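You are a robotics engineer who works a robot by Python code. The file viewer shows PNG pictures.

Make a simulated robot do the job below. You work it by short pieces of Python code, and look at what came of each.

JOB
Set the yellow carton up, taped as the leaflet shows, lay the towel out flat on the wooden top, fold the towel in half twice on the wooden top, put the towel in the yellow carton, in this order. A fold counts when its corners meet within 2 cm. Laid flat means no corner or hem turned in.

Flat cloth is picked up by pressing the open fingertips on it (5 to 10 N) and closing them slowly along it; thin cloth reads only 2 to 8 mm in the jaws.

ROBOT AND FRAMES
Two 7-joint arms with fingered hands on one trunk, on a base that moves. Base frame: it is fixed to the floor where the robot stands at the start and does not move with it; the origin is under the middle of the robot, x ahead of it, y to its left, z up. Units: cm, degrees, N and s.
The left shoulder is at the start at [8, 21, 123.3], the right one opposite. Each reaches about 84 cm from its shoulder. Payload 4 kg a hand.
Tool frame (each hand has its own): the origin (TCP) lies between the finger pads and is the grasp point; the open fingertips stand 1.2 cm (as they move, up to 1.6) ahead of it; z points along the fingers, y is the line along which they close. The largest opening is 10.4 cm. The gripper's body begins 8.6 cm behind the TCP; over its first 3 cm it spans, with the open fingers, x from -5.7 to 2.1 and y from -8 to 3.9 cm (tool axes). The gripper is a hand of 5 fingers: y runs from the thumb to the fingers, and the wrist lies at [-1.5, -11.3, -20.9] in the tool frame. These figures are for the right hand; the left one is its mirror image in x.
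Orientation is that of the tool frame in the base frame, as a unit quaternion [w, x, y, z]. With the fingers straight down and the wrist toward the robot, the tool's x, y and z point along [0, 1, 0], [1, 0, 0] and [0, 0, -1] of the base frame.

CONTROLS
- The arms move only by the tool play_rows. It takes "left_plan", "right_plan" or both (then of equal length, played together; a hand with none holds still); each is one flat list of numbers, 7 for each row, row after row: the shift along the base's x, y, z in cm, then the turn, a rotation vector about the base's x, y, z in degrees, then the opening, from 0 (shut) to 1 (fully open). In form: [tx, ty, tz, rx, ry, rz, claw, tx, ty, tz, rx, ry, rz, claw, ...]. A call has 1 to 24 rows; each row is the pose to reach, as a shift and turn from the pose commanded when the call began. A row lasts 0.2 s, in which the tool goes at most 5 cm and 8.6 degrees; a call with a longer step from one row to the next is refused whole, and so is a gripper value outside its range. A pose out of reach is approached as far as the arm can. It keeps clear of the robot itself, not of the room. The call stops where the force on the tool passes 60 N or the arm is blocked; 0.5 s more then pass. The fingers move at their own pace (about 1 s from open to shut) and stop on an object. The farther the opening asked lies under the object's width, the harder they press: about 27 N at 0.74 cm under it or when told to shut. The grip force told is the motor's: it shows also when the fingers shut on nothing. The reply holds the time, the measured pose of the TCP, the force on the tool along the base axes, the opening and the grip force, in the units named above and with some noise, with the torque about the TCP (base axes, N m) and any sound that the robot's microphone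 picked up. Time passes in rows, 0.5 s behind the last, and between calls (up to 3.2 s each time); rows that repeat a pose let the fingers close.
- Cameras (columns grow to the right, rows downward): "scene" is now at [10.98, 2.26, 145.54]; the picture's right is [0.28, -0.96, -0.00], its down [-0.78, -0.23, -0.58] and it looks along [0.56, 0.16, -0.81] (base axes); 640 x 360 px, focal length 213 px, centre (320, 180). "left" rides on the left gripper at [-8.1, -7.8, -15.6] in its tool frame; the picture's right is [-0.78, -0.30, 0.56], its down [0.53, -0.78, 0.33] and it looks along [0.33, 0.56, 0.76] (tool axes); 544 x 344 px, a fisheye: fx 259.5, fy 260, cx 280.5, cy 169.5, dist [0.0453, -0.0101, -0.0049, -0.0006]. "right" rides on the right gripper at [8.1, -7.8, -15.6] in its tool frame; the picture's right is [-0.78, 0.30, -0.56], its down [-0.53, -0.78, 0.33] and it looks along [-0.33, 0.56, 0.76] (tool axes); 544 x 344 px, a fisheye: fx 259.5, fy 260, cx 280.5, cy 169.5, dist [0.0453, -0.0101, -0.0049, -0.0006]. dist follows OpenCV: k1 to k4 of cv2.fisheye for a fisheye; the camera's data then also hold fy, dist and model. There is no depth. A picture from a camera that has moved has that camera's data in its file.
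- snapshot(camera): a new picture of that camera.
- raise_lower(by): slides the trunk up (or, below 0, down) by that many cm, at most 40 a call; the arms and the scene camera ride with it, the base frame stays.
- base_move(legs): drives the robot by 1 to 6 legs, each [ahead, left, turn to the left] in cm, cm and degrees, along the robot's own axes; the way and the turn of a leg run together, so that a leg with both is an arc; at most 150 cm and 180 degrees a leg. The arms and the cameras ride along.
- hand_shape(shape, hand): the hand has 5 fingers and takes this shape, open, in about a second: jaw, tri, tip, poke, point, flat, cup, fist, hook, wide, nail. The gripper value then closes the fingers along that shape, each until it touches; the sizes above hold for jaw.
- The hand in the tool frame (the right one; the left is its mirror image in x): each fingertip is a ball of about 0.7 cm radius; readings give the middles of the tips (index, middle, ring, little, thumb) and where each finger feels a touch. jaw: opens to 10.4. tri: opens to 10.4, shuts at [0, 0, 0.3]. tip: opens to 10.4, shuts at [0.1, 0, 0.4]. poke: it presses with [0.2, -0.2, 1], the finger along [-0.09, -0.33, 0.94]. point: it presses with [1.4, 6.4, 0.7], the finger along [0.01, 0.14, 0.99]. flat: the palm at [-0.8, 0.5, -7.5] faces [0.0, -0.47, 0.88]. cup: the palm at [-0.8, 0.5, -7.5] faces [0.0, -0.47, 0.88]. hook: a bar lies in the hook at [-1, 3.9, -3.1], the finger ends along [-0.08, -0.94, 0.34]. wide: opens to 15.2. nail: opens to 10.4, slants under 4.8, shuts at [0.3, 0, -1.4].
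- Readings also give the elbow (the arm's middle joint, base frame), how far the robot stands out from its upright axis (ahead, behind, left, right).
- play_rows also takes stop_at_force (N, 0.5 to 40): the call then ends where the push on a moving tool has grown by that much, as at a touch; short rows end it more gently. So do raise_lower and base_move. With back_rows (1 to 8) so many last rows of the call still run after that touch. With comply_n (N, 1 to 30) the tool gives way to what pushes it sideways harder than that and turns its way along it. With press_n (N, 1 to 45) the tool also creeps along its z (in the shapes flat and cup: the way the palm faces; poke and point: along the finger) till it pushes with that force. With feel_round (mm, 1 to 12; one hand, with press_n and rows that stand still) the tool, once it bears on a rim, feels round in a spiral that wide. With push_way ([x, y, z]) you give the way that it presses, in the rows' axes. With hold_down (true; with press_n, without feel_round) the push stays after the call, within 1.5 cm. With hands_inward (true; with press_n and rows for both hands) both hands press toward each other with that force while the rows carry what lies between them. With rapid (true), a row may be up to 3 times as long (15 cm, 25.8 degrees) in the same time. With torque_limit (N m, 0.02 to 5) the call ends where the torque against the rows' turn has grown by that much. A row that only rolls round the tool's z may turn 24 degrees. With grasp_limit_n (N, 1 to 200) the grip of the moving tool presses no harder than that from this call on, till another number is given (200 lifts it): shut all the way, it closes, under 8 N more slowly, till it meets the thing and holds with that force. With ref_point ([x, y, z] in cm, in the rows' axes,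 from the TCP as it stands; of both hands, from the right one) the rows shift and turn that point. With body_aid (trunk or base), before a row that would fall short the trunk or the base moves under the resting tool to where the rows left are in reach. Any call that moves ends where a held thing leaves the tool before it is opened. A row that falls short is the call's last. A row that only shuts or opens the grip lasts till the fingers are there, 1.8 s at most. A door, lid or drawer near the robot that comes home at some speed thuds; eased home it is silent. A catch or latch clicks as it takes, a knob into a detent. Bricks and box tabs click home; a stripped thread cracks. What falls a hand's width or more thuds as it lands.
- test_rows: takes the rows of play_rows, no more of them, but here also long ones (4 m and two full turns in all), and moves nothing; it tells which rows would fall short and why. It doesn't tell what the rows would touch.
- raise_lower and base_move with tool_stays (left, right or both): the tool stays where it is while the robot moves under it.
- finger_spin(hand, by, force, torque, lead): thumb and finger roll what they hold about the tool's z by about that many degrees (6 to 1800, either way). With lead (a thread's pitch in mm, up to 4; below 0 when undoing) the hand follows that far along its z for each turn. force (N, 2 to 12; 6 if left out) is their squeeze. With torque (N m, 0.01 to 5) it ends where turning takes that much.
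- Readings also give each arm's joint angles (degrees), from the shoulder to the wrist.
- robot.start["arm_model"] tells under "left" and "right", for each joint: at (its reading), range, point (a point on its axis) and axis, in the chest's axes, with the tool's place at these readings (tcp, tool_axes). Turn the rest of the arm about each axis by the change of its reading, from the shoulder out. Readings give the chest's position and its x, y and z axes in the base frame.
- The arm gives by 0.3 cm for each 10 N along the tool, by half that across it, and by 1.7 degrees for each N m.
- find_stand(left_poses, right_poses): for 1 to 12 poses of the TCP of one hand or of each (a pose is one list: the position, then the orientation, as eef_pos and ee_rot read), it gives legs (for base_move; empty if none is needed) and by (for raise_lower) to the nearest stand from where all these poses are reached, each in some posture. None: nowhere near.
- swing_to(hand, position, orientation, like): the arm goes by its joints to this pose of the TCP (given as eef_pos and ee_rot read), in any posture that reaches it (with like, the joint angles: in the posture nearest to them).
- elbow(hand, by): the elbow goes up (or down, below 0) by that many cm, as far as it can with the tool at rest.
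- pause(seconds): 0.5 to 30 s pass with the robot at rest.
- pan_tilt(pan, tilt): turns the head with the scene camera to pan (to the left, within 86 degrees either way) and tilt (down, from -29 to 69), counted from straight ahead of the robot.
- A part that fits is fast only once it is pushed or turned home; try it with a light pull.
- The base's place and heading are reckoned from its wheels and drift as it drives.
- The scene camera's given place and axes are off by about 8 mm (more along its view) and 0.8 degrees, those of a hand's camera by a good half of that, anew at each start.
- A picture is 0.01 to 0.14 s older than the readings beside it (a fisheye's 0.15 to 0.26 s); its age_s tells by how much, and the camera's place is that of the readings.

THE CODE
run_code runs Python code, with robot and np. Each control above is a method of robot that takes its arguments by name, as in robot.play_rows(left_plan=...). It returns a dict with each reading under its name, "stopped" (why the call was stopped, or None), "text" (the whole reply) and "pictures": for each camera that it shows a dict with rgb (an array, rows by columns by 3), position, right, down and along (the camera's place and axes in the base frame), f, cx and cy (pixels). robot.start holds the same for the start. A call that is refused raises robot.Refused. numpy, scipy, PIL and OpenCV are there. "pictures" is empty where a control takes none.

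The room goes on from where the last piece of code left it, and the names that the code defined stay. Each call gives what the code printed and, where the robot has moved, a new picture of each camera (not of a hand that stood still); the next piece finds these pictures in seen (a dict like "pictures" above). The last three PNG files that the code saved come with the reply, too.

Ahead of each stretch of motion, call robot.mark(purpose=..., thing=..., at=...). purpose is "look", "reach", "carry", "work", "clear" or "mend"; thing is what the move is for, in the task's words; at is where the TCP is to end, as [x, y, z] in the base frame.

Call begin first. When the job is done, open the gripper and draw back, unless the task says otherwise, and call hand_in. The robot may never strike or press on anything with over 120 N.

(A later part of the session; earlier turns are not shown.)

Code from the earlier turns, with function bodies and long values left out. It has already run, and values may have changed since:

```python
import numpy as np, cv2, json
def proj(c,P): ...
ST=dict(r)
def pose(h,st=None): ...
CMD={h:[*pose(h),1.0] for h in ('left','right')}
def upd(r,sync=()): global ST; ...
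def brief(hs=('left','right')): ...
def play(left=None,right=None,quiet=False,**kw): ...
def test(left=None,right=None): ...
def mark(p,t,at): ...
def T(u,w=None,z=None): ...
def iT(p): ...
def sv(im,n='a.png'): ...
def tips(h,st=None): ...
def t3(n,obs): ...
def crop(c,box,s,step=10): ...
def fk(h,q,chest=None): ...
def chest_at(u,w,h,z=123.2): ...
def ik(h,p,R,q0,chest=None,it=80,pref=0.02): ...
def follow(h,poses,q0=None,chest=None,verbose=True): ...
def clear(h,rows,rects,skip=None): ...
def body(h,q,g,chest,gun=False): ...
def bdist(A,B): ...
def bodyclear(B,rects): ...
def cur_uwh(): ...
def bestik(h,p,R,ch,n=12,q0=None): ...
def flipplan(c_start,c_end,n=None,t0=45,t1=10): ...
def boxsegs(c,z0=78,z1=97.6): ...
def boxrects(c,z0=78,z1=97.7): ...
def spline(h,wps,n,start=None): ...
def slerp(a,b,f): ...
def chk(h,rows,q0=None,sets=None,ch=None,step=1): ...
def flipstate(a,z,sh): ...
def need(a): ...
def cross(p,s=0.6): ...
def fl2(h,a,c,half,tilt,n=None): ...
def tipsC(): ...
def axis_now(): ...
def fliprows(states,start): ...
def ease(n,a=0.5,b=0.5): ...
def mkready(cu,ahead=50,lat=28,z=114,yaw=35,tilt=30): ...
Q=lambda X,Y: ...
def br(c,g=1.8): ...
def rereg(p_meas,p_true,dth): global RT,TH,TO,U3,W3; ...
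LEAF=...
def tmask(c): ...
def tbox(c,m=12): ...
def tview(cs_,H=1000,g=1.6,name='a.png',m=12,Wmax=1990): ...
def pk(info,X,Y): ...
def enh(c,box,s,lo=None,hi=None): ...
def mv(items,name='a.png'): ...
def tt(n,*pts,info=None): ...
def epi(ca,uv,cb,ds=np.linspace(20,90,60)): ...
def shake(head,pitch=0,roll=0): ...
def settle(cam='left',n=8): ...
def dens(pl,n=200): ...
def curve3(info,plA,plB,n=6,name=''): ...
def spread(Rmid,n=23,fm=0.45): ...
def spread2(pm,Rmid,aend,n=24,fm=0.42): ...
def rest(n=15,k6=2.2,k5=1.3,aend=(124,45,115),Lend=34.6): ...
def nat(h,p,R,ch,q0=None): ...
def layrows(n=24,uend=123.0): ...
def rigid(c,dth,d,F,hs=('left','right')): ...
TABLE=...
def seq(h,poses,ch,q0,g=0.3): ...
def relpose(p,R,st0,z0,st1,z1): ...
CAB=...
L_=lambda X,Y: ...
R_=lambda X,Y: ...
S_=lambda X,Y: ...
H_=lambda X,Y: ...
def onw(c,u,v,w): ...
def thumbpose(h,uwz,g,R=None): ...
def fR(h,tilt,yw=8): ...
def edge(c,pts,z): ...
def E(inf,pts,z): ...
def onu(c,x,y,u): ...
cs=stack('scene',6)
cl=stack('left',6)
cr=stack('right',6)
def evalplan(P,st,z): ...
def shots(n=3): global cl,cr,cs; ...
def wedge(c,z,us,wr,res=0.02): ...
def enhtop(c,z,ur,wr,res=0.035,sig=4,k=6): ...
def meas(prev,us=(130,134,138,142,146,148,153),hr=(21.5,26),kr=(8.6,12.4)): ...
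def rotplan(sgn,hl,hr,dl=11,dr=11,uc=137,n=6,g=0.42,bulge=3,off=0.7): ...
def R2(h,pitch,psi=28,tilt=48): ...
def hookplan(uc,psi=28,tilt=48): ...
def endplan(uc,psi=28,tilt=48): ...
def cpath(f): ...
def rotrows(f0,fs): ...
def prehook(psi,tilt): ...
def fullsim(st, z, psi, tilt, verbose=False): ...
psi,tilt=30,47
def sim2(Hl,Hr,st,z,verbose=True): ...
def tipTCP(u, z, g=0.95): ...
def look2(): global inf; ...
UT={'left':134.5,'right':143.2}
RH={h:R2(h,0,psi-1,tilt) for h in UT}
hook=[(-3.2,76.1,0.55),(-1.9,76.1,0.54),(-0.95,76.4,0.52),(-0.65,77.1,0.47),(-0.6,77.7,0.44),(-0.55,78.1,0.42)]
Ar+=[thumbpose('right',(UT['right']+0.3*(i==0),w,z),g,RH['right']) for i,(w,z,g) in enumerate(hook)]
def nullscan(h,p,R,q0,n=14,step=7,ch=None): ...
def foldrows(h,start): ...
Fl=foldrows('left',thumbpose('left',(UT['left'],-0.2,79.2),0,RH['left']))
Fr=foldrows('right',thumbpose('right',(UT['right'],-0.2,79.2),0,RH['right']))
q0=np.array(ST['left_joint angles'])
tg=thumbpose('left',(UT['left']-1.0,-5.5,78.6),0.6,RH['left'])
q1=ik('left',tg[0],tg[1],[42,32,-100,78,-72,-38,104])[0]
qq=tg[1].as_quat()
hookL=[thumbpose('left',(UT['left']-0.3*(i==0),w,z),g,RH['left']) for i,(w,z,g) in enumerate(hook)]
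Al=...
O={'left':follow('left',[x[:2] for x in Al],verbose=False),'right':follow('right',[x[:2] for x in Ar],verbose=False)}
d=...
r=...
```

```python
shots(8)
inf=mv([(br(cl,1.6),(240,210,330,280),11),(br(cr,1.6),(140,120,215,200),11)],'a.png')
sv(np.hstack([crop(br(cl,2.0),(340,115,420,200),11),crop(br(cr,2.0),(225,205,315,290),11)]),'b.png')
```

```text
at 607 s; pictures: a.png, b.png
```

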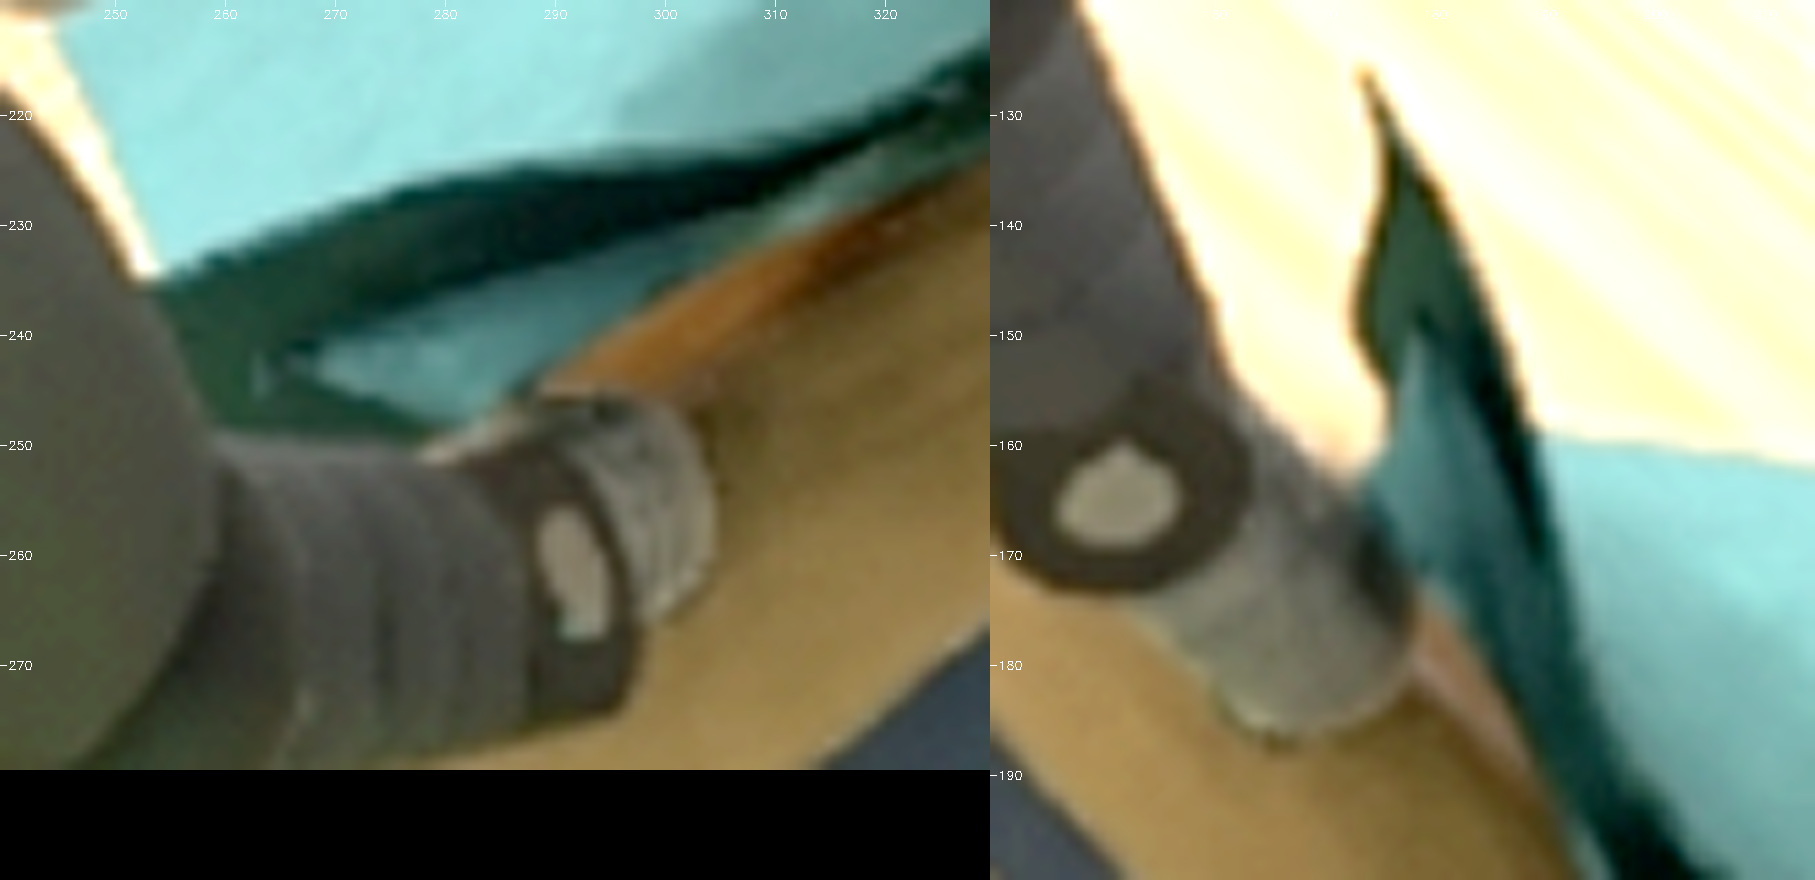

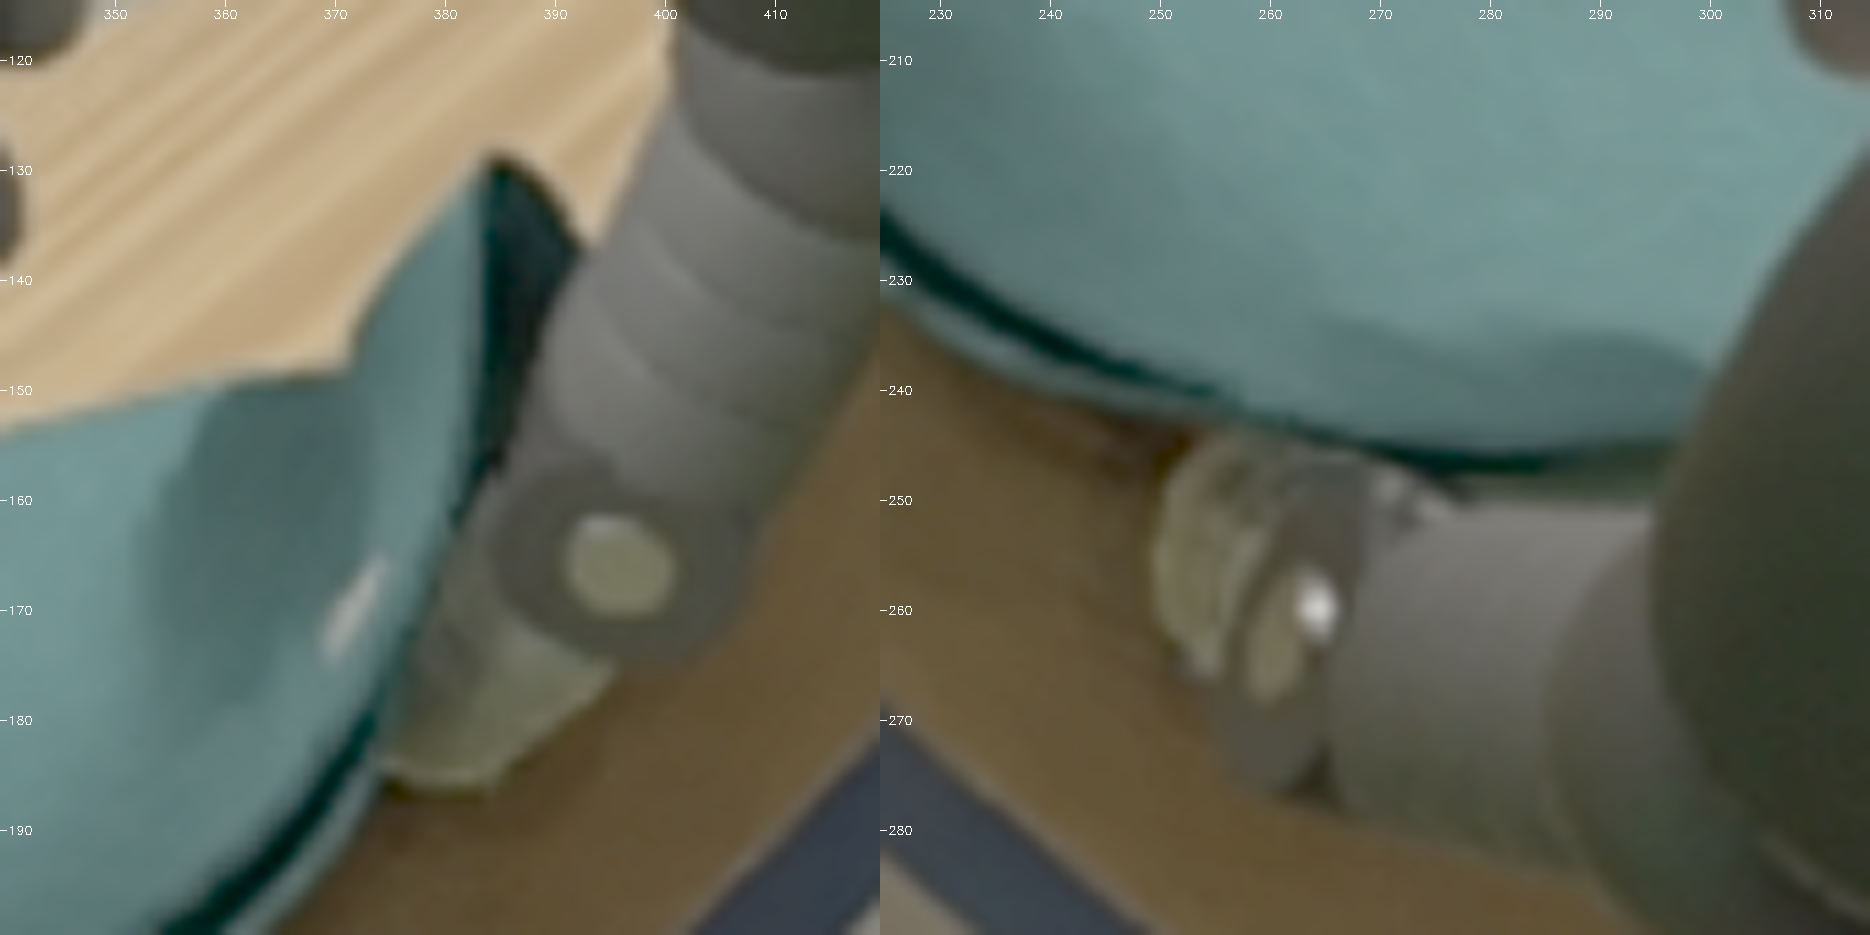

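```python
Al=[thumbpose('left',(UT['left'],w,z),g,RH['left']) for w,z,g in((-0.8,77.7,0.45),(-1.3,76.9,0.52),(-1.7,75.9,0.6),(-1.6,75.0,0.67),(-1.2,74.6,0.7))]
O=follow('left',[x[:2] for x in Al],verbose=False); BR=body('right',ST['right_joint angles'],0.42,None)
print([round(float(bdist(body('left',a[0],x[2],None),BR)),1) for a,x in zip(O,Al)],clear('left',Al,TABLE))
mark('mend','towel',Al[-1][0])
r=play(Al,None)
shots(6)
inf=mv([(br(cl,1.6),(220,150,350,300),6.2),(br(cr,1.6),(130,110,290,260),6.2)],'a.png')
```

```text
[2.2, 2.0, 1.8, 1.8, 1.8] [0.3 0.8 1.2 1.1 0.7]
  > left joints allow a turn about the tool's z of: [110.0, -300.0]
  > stops so far: 2, the hardest at 90 N
left p [180.71 -23.47  78.03] err [-0.04  0.06 -0.02] rerr 0.2 F [1.5, 0.3, 0.1] w 7.26 gf 0.1 q [22.7, 26.2, -90.6, 67.3, -79.6, -38.2, 116.3]
at 609 s; pictures: scene, left, a.png
```

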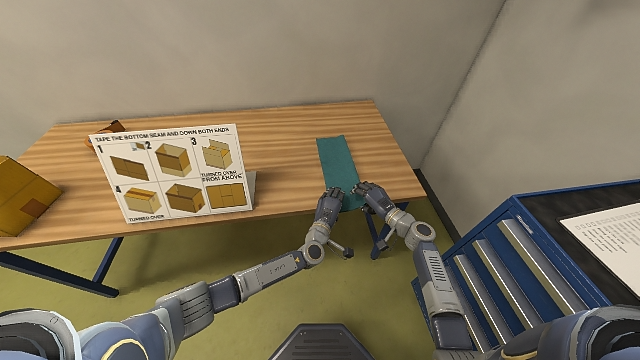

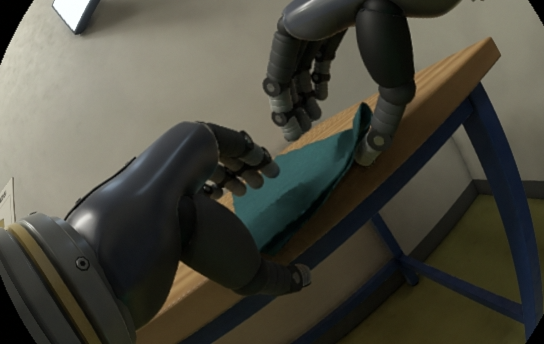

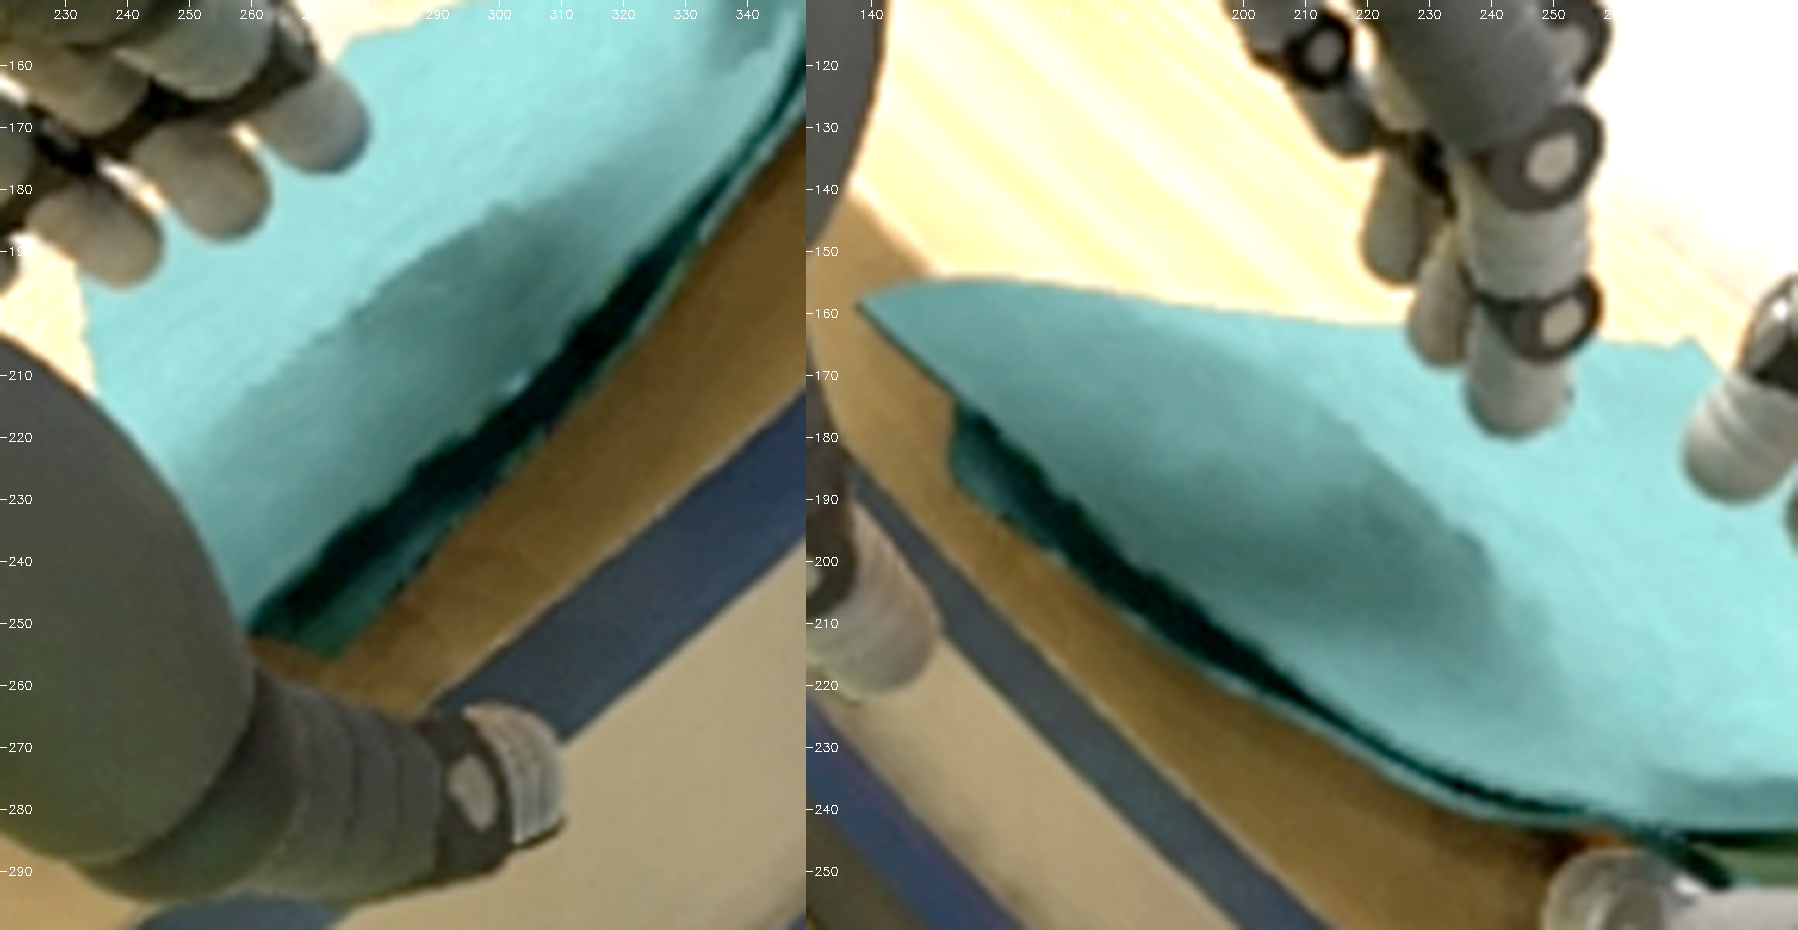

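```python
t3('lower corner',[pk(inf,335,657),pk(inf,950,470)])
t3('lower corner',[pk(inf,335,657),pk(inf,962,490)])
for w in(-1.0,-1.5,-2.0): print(w,onw(*pk(inf,858,303),w),[onw(*pk(inf,*p),w).round(1) for p in((335,657),(430,552),(530,450),(620,345))])
print(np.array([iT(t) for t in tips('left')]).round(1).tolist(), proj(cl,tips('left')[4]),proj(cr,tips('left')[4]))
```

```text
lower corner [133.89  -1.04  77.1 ] [0.17, 0.17]
lower corner [133.88  -0.57  76.84] [0.25, 0.25]
-1.0 [131.47  -1.    77.57] [array([133.8,  -1. ,  77.3]), array([135.3,  -1. ,  77.5]), array([136.7,  -1. ,  77.7]), array([138.2,  -1. ,  77.9])]
-1.5 [131.85  -1.5   77.83] [array([133.9,  -1.5,  77.4]), array([135.3,  -1.5,  77.7]), array([136.7,  -1.5,  77.8]), array([138.1,  -1.5,  78.1])]
-2.0 [132.23  -2.    78.08] [array([133.9,  -2. ,  77.6]), array([135.3,  -2. ,  77.9]), array([136.6,  -2. ,  78. ]), array([138. ,  -2. ,  78.3])]
[[137.9, 3.9, 80.9], [136.4, 4.8, 81.0], [134.9, 5.3, 81.2], [133.1, 5.2, 82.2], [134.5, -1.1, 74.5]] [306.62 279.16] [142.87 214.92]
at 609 s; pictures: none, as the robot has not moved
```

```python
Ar=[thumbpose('right',(UT['right'],w,z),g,RH['right']) for w,z,g in((-0.5,78.35,0.36),(-0.45,78.6,0.29),(-0.35,78.85,0.22),(-0.3,79.05,0.15),(-0.3,79.2,0.09),(-0.3,79.25,0.04),(-0.3,79.3,0.0),(-0.3,79.3,0.0))]
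mark('reach','towel',Ar[-1][0])
r=play(None,Ar,grasp_limit_n=10)
shots(6)
inf=mv([(br(cl,1.6),(220,90,420,300),4.6),(br(cr,1.6),(110,90,320,300),4.6)],'a.png')
print(iT(cl['position']),iT(cr['position']))
```

```text
> right joints allow a turn about the tool's z of: [90.0, -290.0]
  > stops so far: 2, the hardest at 90 N
right p [187.61 -26.18  80.24] err [0.09 0.02 0.13] rerr 0.3 F [0.3, 0.9, 0.5] w 0.01 gf 6.0 q [69.1, 8.4, -62.7, 75.2, 99.8, -44.4, -99.1]
[135.02 -16.81  83.1 ] [143.95 -17.59  85.02]
at 611 s; pictures: scene, right, a.png
```

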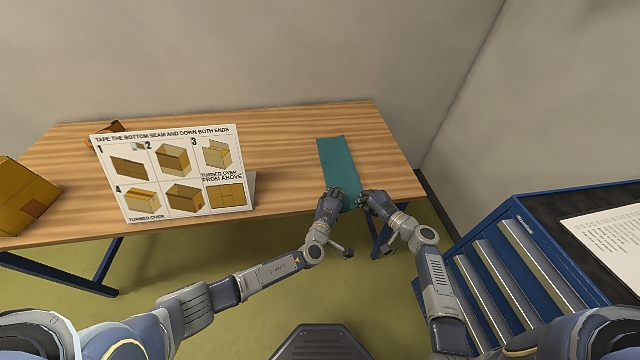

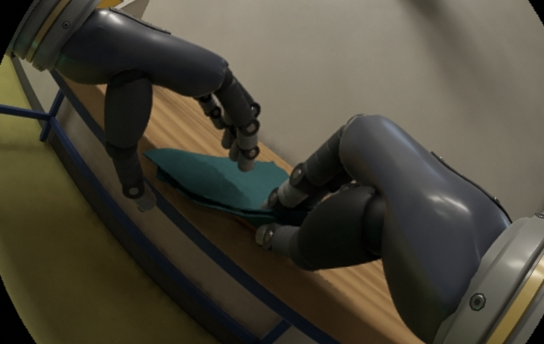

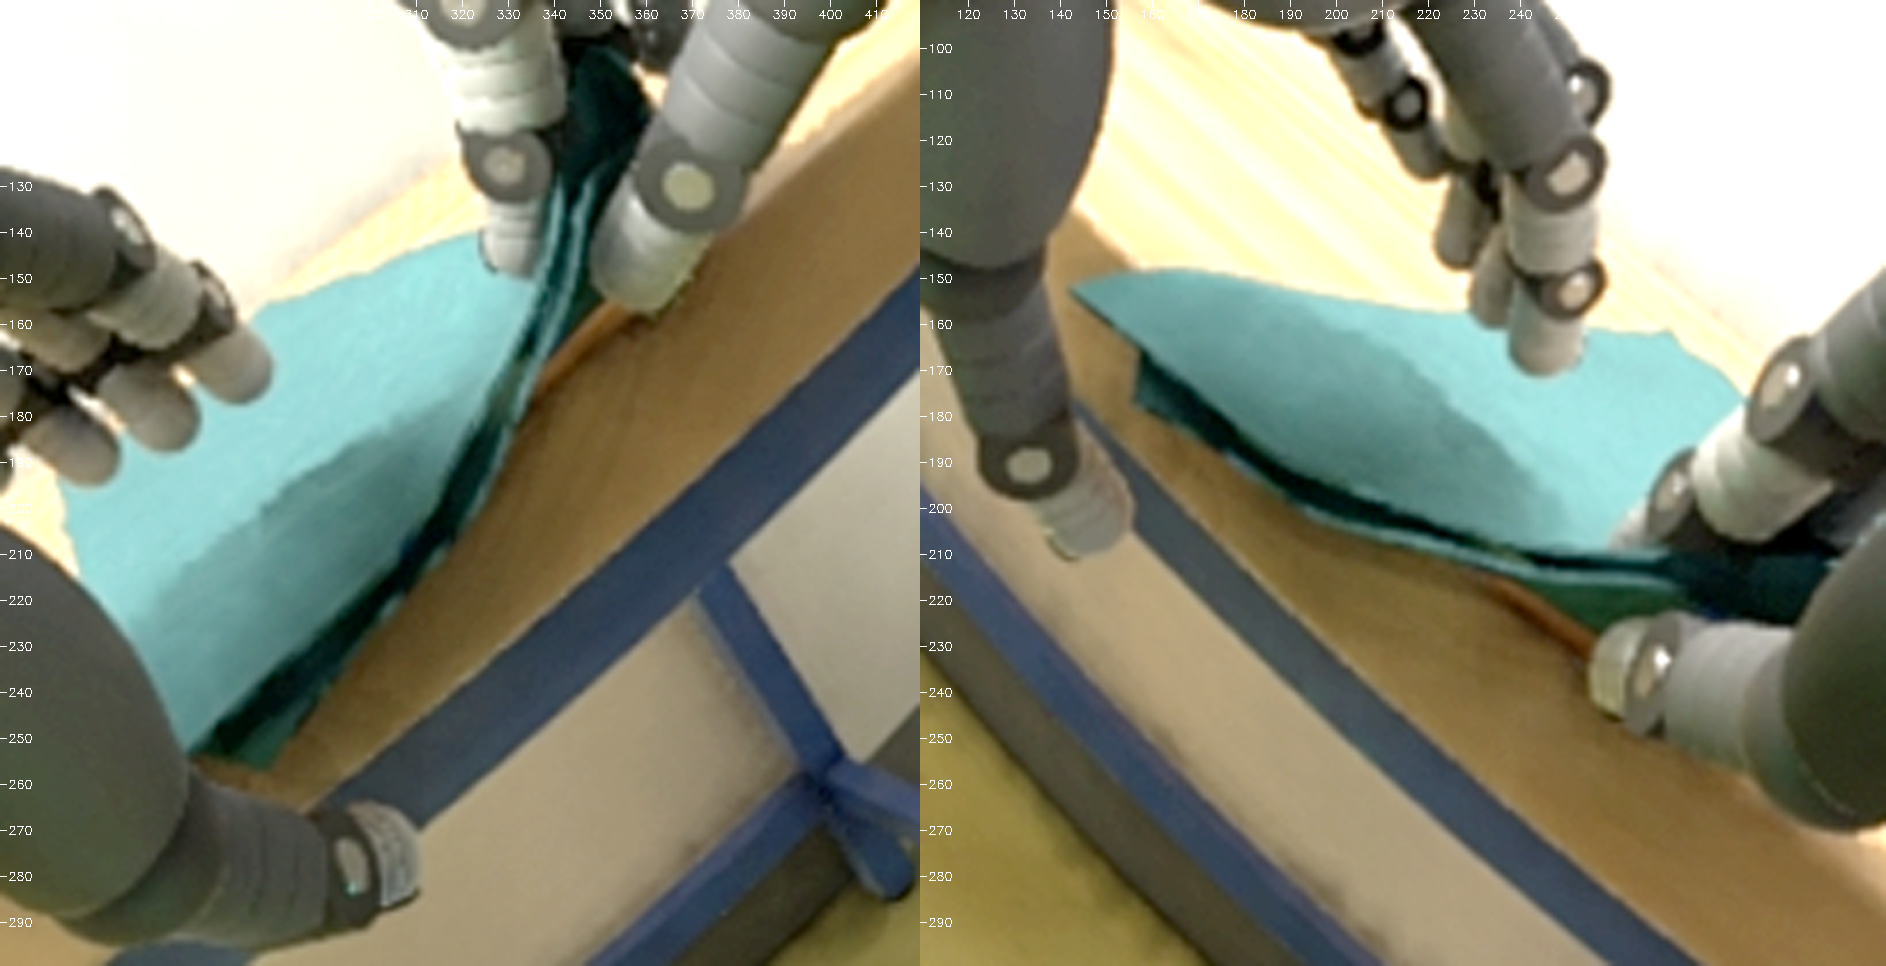

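```python
RL=lambda t_:R2('left',0,psi-1,t_)
Al=[thumbpose('left',(u,w,z),g,RL(t_)) for u,w,z,g,t_ in((135.0,-1.1,74.5,0.68,50),(135.7,-0.9,74.5,0.65,54),(136.2,-0.65,74.7,0.62,58),(136.4,-0.5,75.4,0.58,60),(136.4,-0.45,76.2,0.54,60),(136.4,-0.45,77.0,0.5,60),(136.4,-0.45,77.6,0.47,60),(136.35,-0.45,77.9,0.45,60))]
O=chk('left',Al,None,{'tab':TABLE}); BR=body('right',ST['right_joint angles'],0.0,None)
print([round(float(bdist(body('left',a[0],x[2],None),BR)),1) for a,x in zip(O,Al)],[int(a[0][5]) for a in O])
t=test(Al,None)
mark('mend','towel',Al[-1][0])
r=play(Al,None)
shots(6)
inf=mv([(br(cl,1.6),(220,90,420,300),4.6),(br(cr,1.6),(110,90,320,300),4.6)],'a.png')
```

```text
left ep 0.0 marg [49, 42, 36, 35, 36, 38, 39, 39] q [ 17.  27. -91.  61. -96. -50. 133.]
    tab [0.6, 0.4, 0.2, 0.0, -0.0, -0.0, -0.0, -0.0]
[3.7, 3.2, 2.9, 2.8, 3.0, 3.1, 3.1, 3.1] [-40, -45, -50, -52, -51, -51, -50, -50]
every row is in reach
left fingertips at the last pose, as now bent (base frame): [[183.8, -22.7, 84.2], [182.6, -21.5, 84.3], [181.1, -20.8, 84.5], [179.3, -20.6, 85.3], [180.5, -25.7, 76.7]]
  > left joints allow a turn about the tool's z of: [310.0, -310.0]
  > stops so far: 2, the hardest at 90 N
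left p [181.6  -24.18  80.72] err [-0.14  0.12 -0.06] rerr 0.2 F [-0.7, -0.2, 0.0] w 4.64 gf 0.2 q [17.5, 27.5, -93.3, 61.7, -93.9, -51.3, 132.0]
at 613 s; pictures: scene, left, a.png
```

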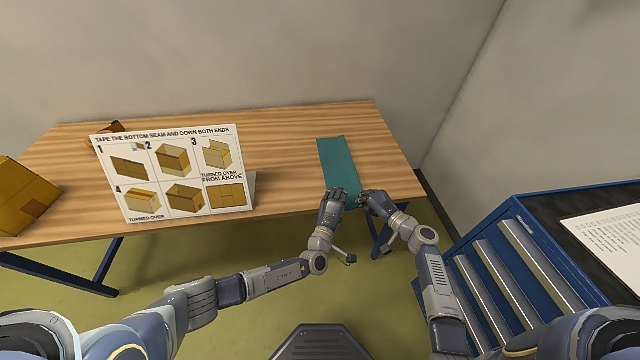

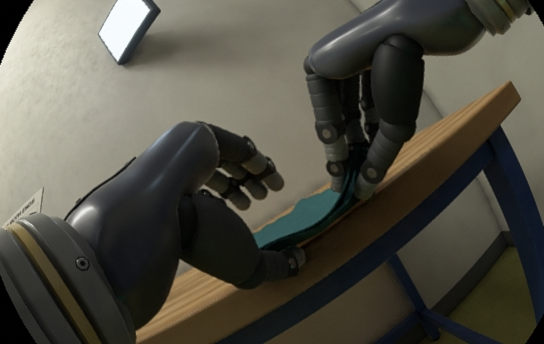

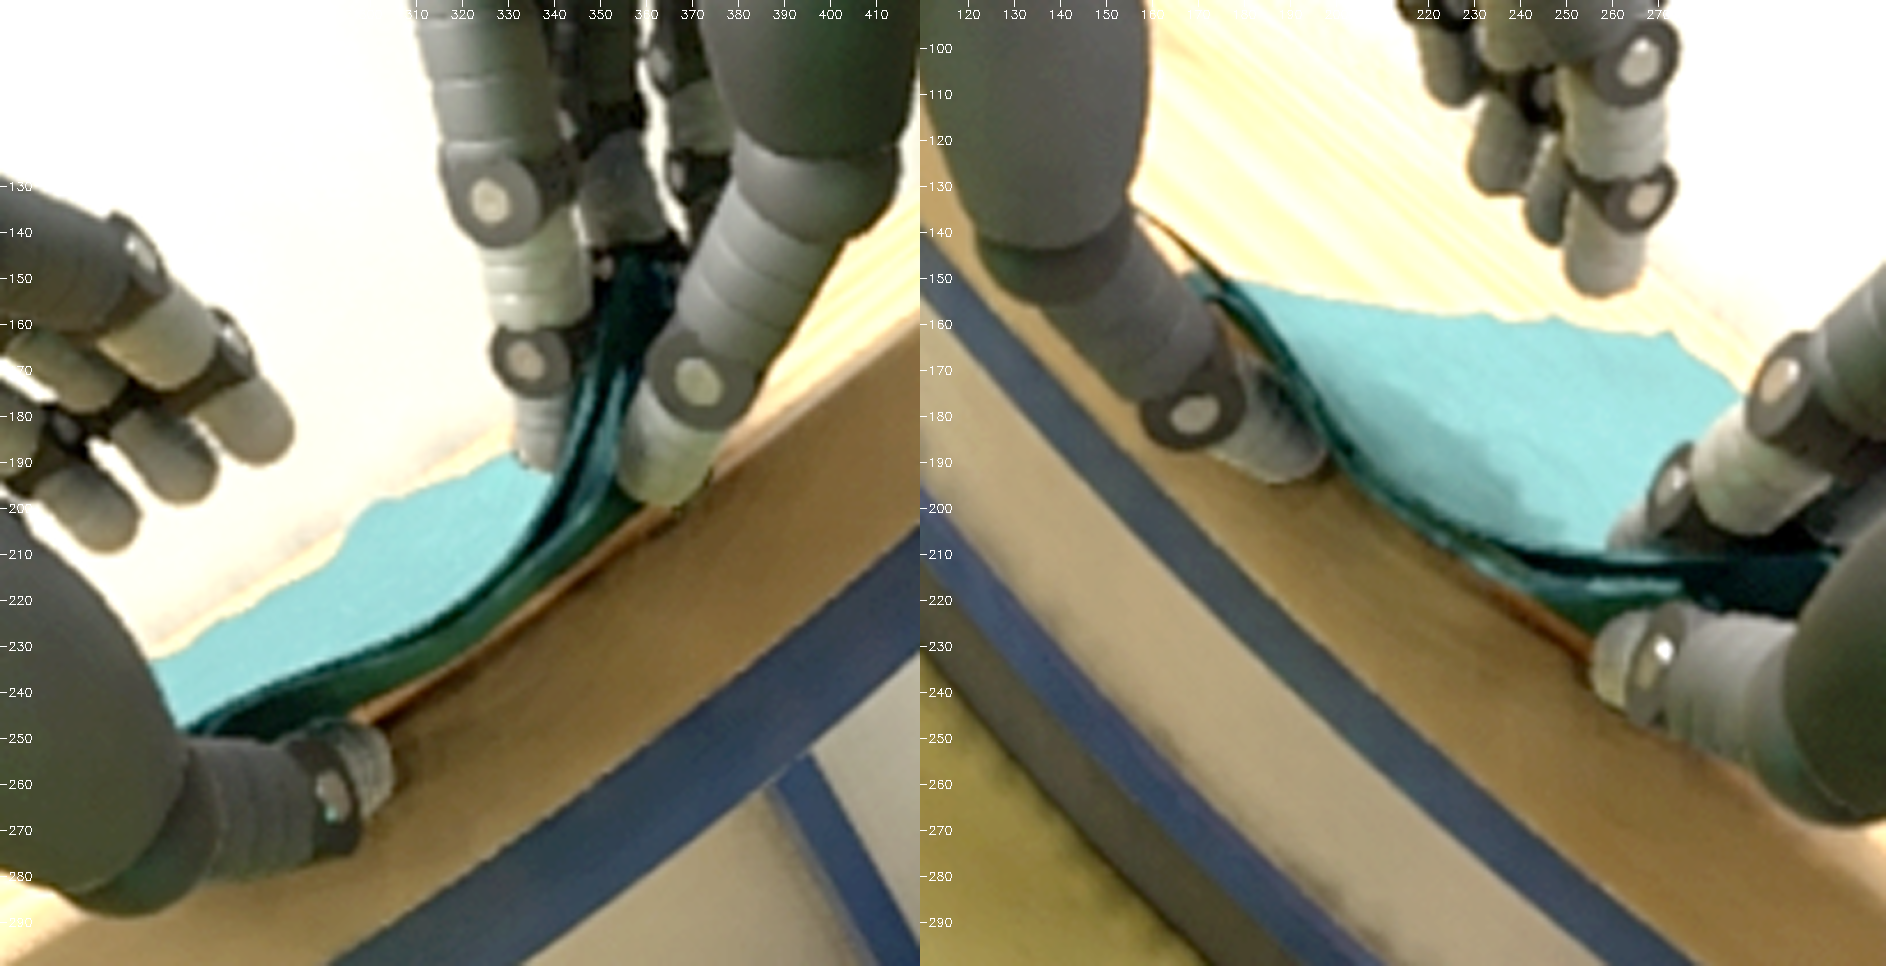

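```python
Al=[thumbpose('left',(u,w,z),g,RL(t_)) for u,w,z,g,t_ in((136.2,-0.45,78.1,0.44,60),(135.9,-0.45,78.3,0.42,60),(135.55,-0.4,78.45,0.39,59),(135.25,-0.35,78.6,0.35,58),(135.1,-0.3,78.7,0.32,57))]
mark('reach','towel',Al[-1][0])
r=play(Al,None)
shots(6)
inf=mv([(br(cl,1.6),(230,150,380,290),6.5),(br(cr,1.6),(130,110,270,240),6.5)],'a.png')
print(np.array([iT(t) for t in tips('left')]).round(1).tolist())
```

```text
> left joints allow a turn about the tool's z of: [130.0, -310.0]
  > stops so far: 2, the hardest at 90 N
left p [180.33 -24.1   80.85] err [-0.08 -0.03 -0.09] rerr 0.3 F [0.3, 0.7, 0.7] w 3.27 gf 0.1 q [25.1, 26.4, -96.1, 67.1, -92.0, -46.3, 127.3]
[[137.0, 1.8, 82.5], [135.5, 2.6, 82.6], [133.8, 3.1, 82.8], [132.1, 3.0, 83.6], [135.1, -0.3, 78.9]]
at 615 s; pictures: scene, left, a.png
```

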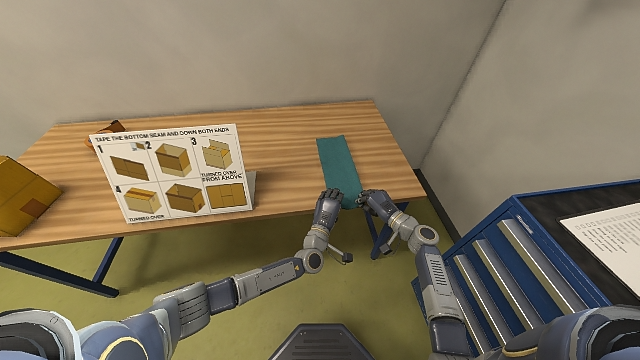

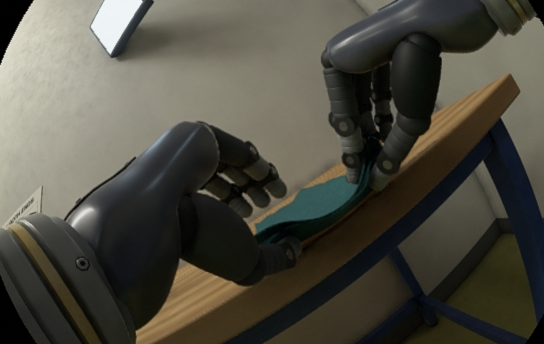

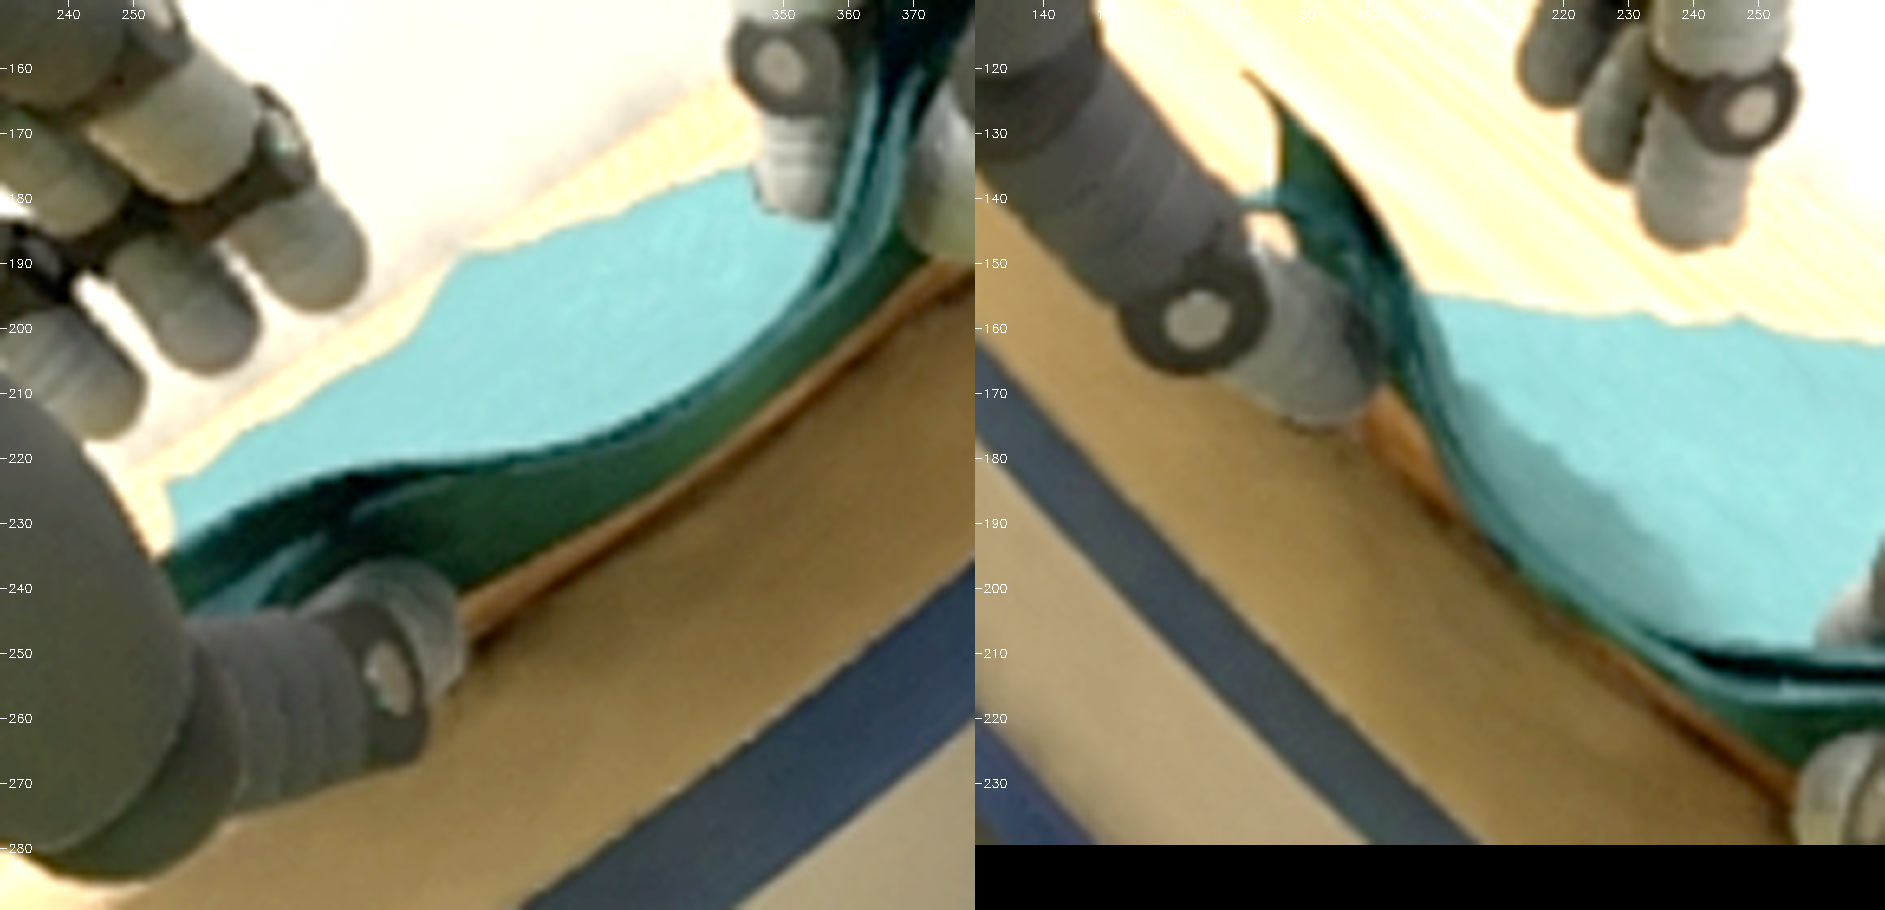

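```python
Al=[thumbpose('left',(u,w,z),g,RL(t_)) for u,w,z,g,t_ in((135.1,-0.15,78.85,0.27,56),(135.15,0.0,79.0,0.21,54.5),(135.2,0.1,79.15,0.15,53),(135.2,0.1,79.25,0.09,51.5),(135.2,0.05,79.3,0.04,50.5),(135.2,0.0,79.35,0.0,50),(135.2,0.0,79.35,0.0,50))]
mark('reach','towel',Al[-1][0])
r=play(Al,None,grasp_limit_n=10)
shots(6)
inf=mv([(br(cl,1.6),(230,130,390,270),6.0),(br(cr,1.6),(130,100,290,240),6.0)],'a.png')
print(np.array([iT(t) for t in tips('left')]).round(1).tolist())
```

```text
> left joints allow a turn about the tool's z of: [110.0, -300.0]
  > stops so far: 2, the hardest at 90 N
left p [179.99 -24.44  80.07] err [-0.06 -0.04 -0.11] rerr 0.1 F [-0.1, -0.4, 0.0] w 0.0 gf 6.5 q [28.4, 24.3, -94.3, 72.0, -82.9, -39.1, 115.3]
[[136.1, 0.4, 80.0], [134.6, 1.3, 79.9], [132.9, 1.7, 80.0], [131.2, 1.6, 81.0], [135.1, -0.2, 78.9]]
at 617 s; pictures: scene, left, a.png
```

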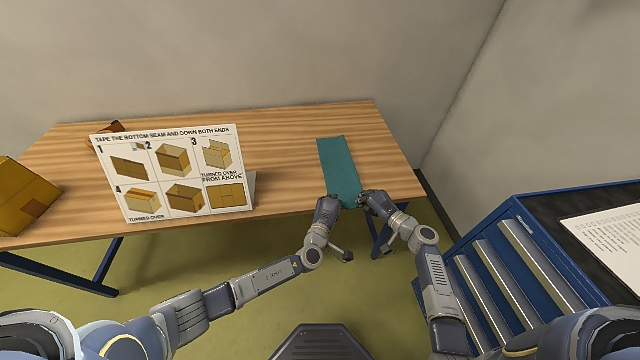

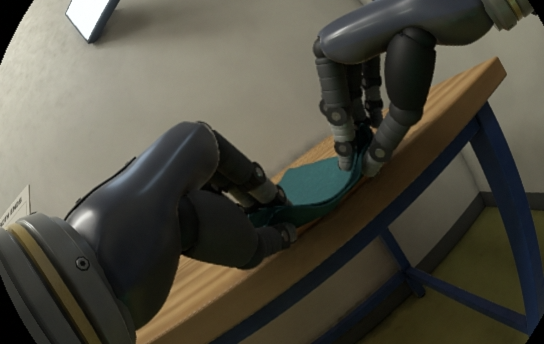

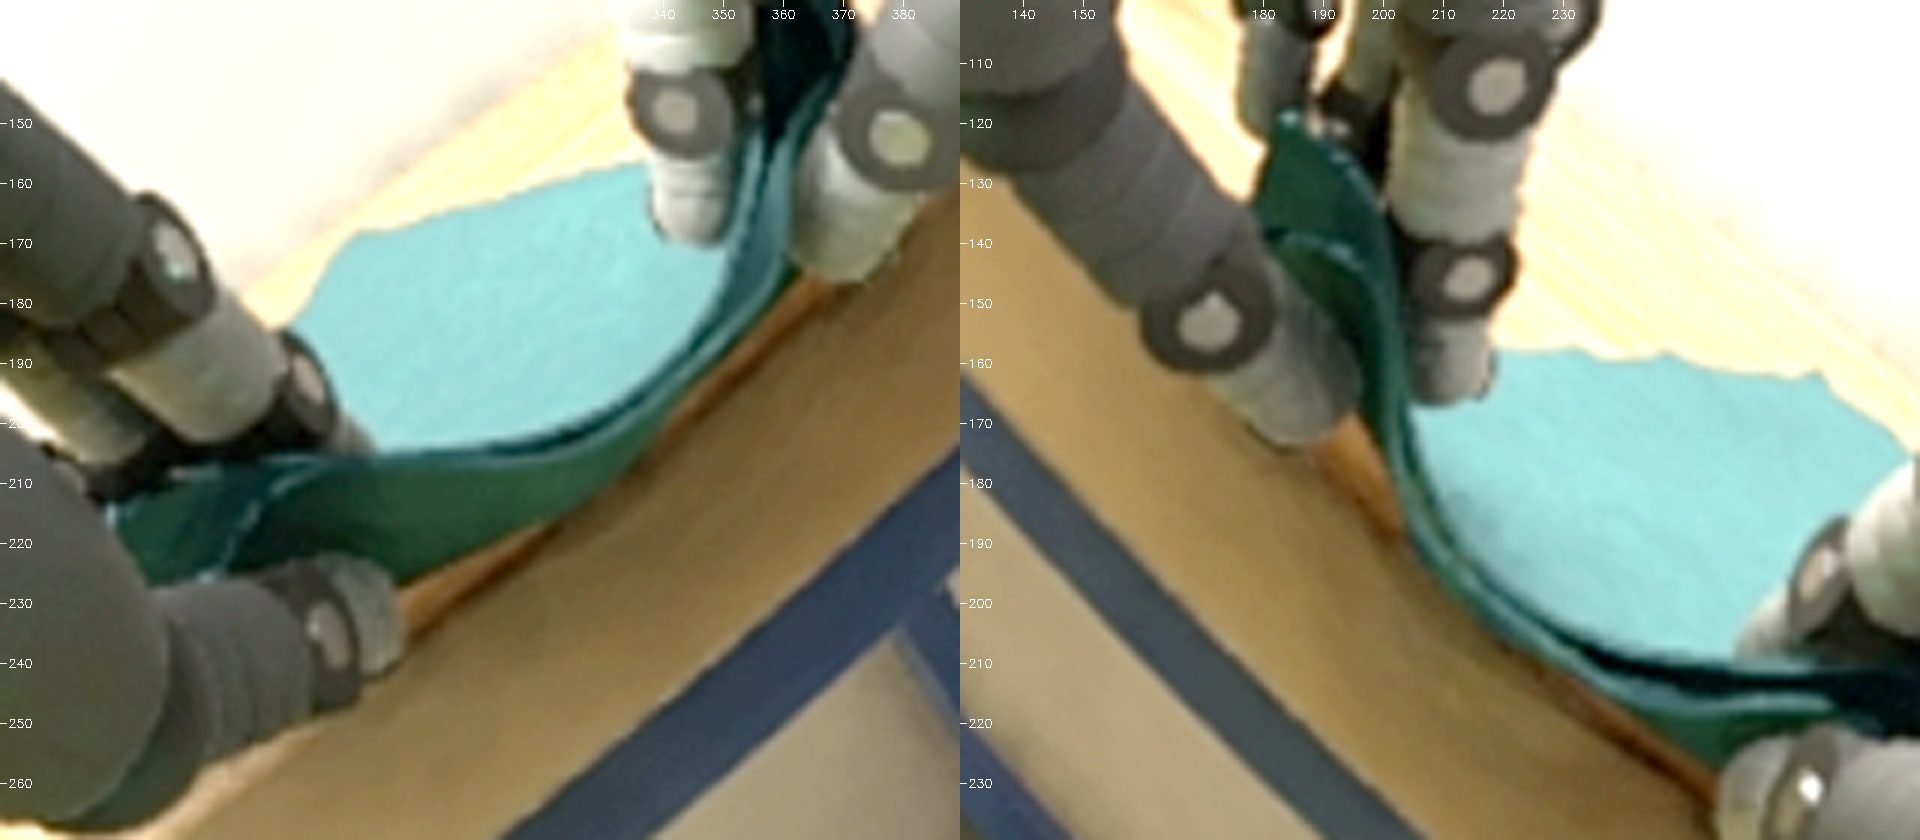

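```python
U0={h:iT(CMD[h][0])[0] for h in UT}; print(U0,[iT(CMD[h][0]) for h in UT])
U1={'left':135.35,'right':143.3}
def F2(h,w,z,pt,du=0): return (T(U1[h]+du,w,z),R2(h,pt,psi-2,tilt),0)
A={h:spline(h,[F2(h,2.2,81.9,2),F2(h,7,86.4,13),F2(h,12,91.3,26),F2(h,16.5,94.3,34),F2(h,21.5,93.6,39)],15) for h in UT}
O={h:chk(h,A[h],None,{'leaf':LEAF} if h=='left' else {'cab':CAB}) for h in A}
print([round(float(bdist(body('left',a[0],0,None),body('right',b[0],0,None))),1) for a,b in zip(O['left'],O['right'])])
t=test(A['left'],A['right'])
cu=cur_uwh()
for st3 in((133,-34,0),(131,-33,-4),(134,-33,2)):
    print('==',st3)
    for h in UT:
        q=O[h][-1][0]; cl_=[]
        for f in np.linspace(0,1,7)[1:]:
            s_=np.array(cu)+(np.array(st3)-cu)*f; ch=chest_at(*s_,z=120); q,ep,er,pt=ik(h,A[h][-1][0],A[h][-1][1],q,ch)
            cl_.append(float(bodyclear(body(h,q,0,ch),LEAF if h=='left' else CAB)))
        print(h,cl_,q.round(0),iT(pt[3]).round(0))
        Bq=[F2(h,w,z,p_) for w,z,p_ in((25,90.5,42),(29,86.6,45),(32,83.8,48),(34.8,81.4,52))]
        chk(h,Bq,q,{'leaf':LEAF} if h=='left' else {'cab':CAB},ch)
```

```text
{'left': np.float64(135.34723686740136), 'right': np.float64(143.03193951936538)} [array([135.35,   0.27,  80.18]), array([143.03,   0.  ,  80.11])]
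left max step 2.1 3.6
right max step 2.1 3.8
left ep 0.0 marg [57, 63, 66, 68, 68, 69, 69, 69, 64, 60, 56, 51, 43, 34, 29] q [  0.  74. -68.  31.  65. -37.  20.]
    leaf [23.5, 23.2, 22.8, 22.1, 21.4, 20.7, 20.0, 19.4, 18.8, 18.2, 17.5, 16.6, 15.5, 14.7, 14.4]
right ep 0.0 marg [42, 46, 50, 53, 57, 60, 64, 67, 63, 58, 51, 42, 30, 17, 7] q [  6.  78. -38.   9.  81. -53. -40.]
    cab [14.5, 14.6, 14.6, 13.5, 11.3, 9.7, 8.6, 8.0, 8.1, 8.9, 10.3, 12.4, 15.1, 18.2, 20.9]
[4.1, 3.7, 3.6, 3.6, 3.7, 3.8, 3.8, 3.8, 3.8, 3.7, 3.7, 3.8, 3.8, 3.7, 3.7]
every row is in reach
left fingertips at the last pose, as now bent (base frame): [[185.1, -3.5, 93.4], [183.8, -2.7, 92.7], [182.1, -2.0, 92.6], [180.7, -1.1, 93.5], [183.8, -4.5, 92.9]]
right fingertips at the last pose, as now bent (base frame): [[191.2, -4.9, 93.4], [192.9, -4.7, 92.9], [194.7, -4.7, 92.7], [196.5, -4.5, 93.5], [192.0, -6.4, 93.1]]
== (133, -34, 0)
left [13.8, 13.0, 12.1, 11.4, 10.8, 10.3] [ 29.  59. -79.  91.  40. -53.  46.] [ 98.  -5. 104.]
left ep 0.0 marg [64, 60, 43, 19] q [ -2.  65. -64.  21.  82. -40.  -4.]
    leaf [7.9, 6.0, 5.2, 6.6]
right [14.3, 9.9, 6.6, 4.0, 2.2, 1.0] [ 42.  41. -58.  95.  48. -65.  11.] [168. -14.  97.]
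right ep 0.0 marg [55, 60, 48, 27] q [ 13.  60. -49.  29.  72. -50. -16.]
    cab [1.9, 4.5, 8.0, 13.3]
== (131, -33, -4)
left [13.7, 12.6, 11.6, 10.7, 10.0, 9.0] [ 33.  57. -80.  96.  36. -55.  51.] [ 97.  -3. 104.]
left ep 0.0 marg [63, 65, 51, 32] q [  7.  63. -70.  34.  76. -40.   9.]
    leaf [6.7, 4.4, 3.4, 4.2]
right [14.6, 10.3, 7.2, 4.8, 3.0, 1.9] [ 40.  42. -58.  94.  50. -65.   8.] [167. -14.  97.]
right ep 0.0 marg [55, 60, 46, 23] q [  9.  61. -48.  25.  74. -51. -20.]
    cab [2.7, 5.2, 8.8, 14.4]
== (134, -33, 2)
left [13.7, 13.0, 12.1, 11.4, 10.8, 10.4] [ 29.  59. -79.  92.  41. -53.  46.] [ 98.  -5. 104.]
left ep 0.0 marg [64, 61, 45, 22] q [ -1.  65. -66.  24.  82. -41.  -2.]
    leaf [8.0, 6.0, 5.2, 6.4]
right [13.8, 9.3, 5.9, 3.4, 1.7, 0.8] [ 46.  38. -59.  99.  45. -66.  12.] [168. -13.  96.]
right ep 0.0 marg [53, 59, 54, 35] q [ 18.  57. -51.  37.  68. -51. -10.]
    cab [1.7, 4.1, 7.2, 11.7]
at 617 s; pictures: scene
```

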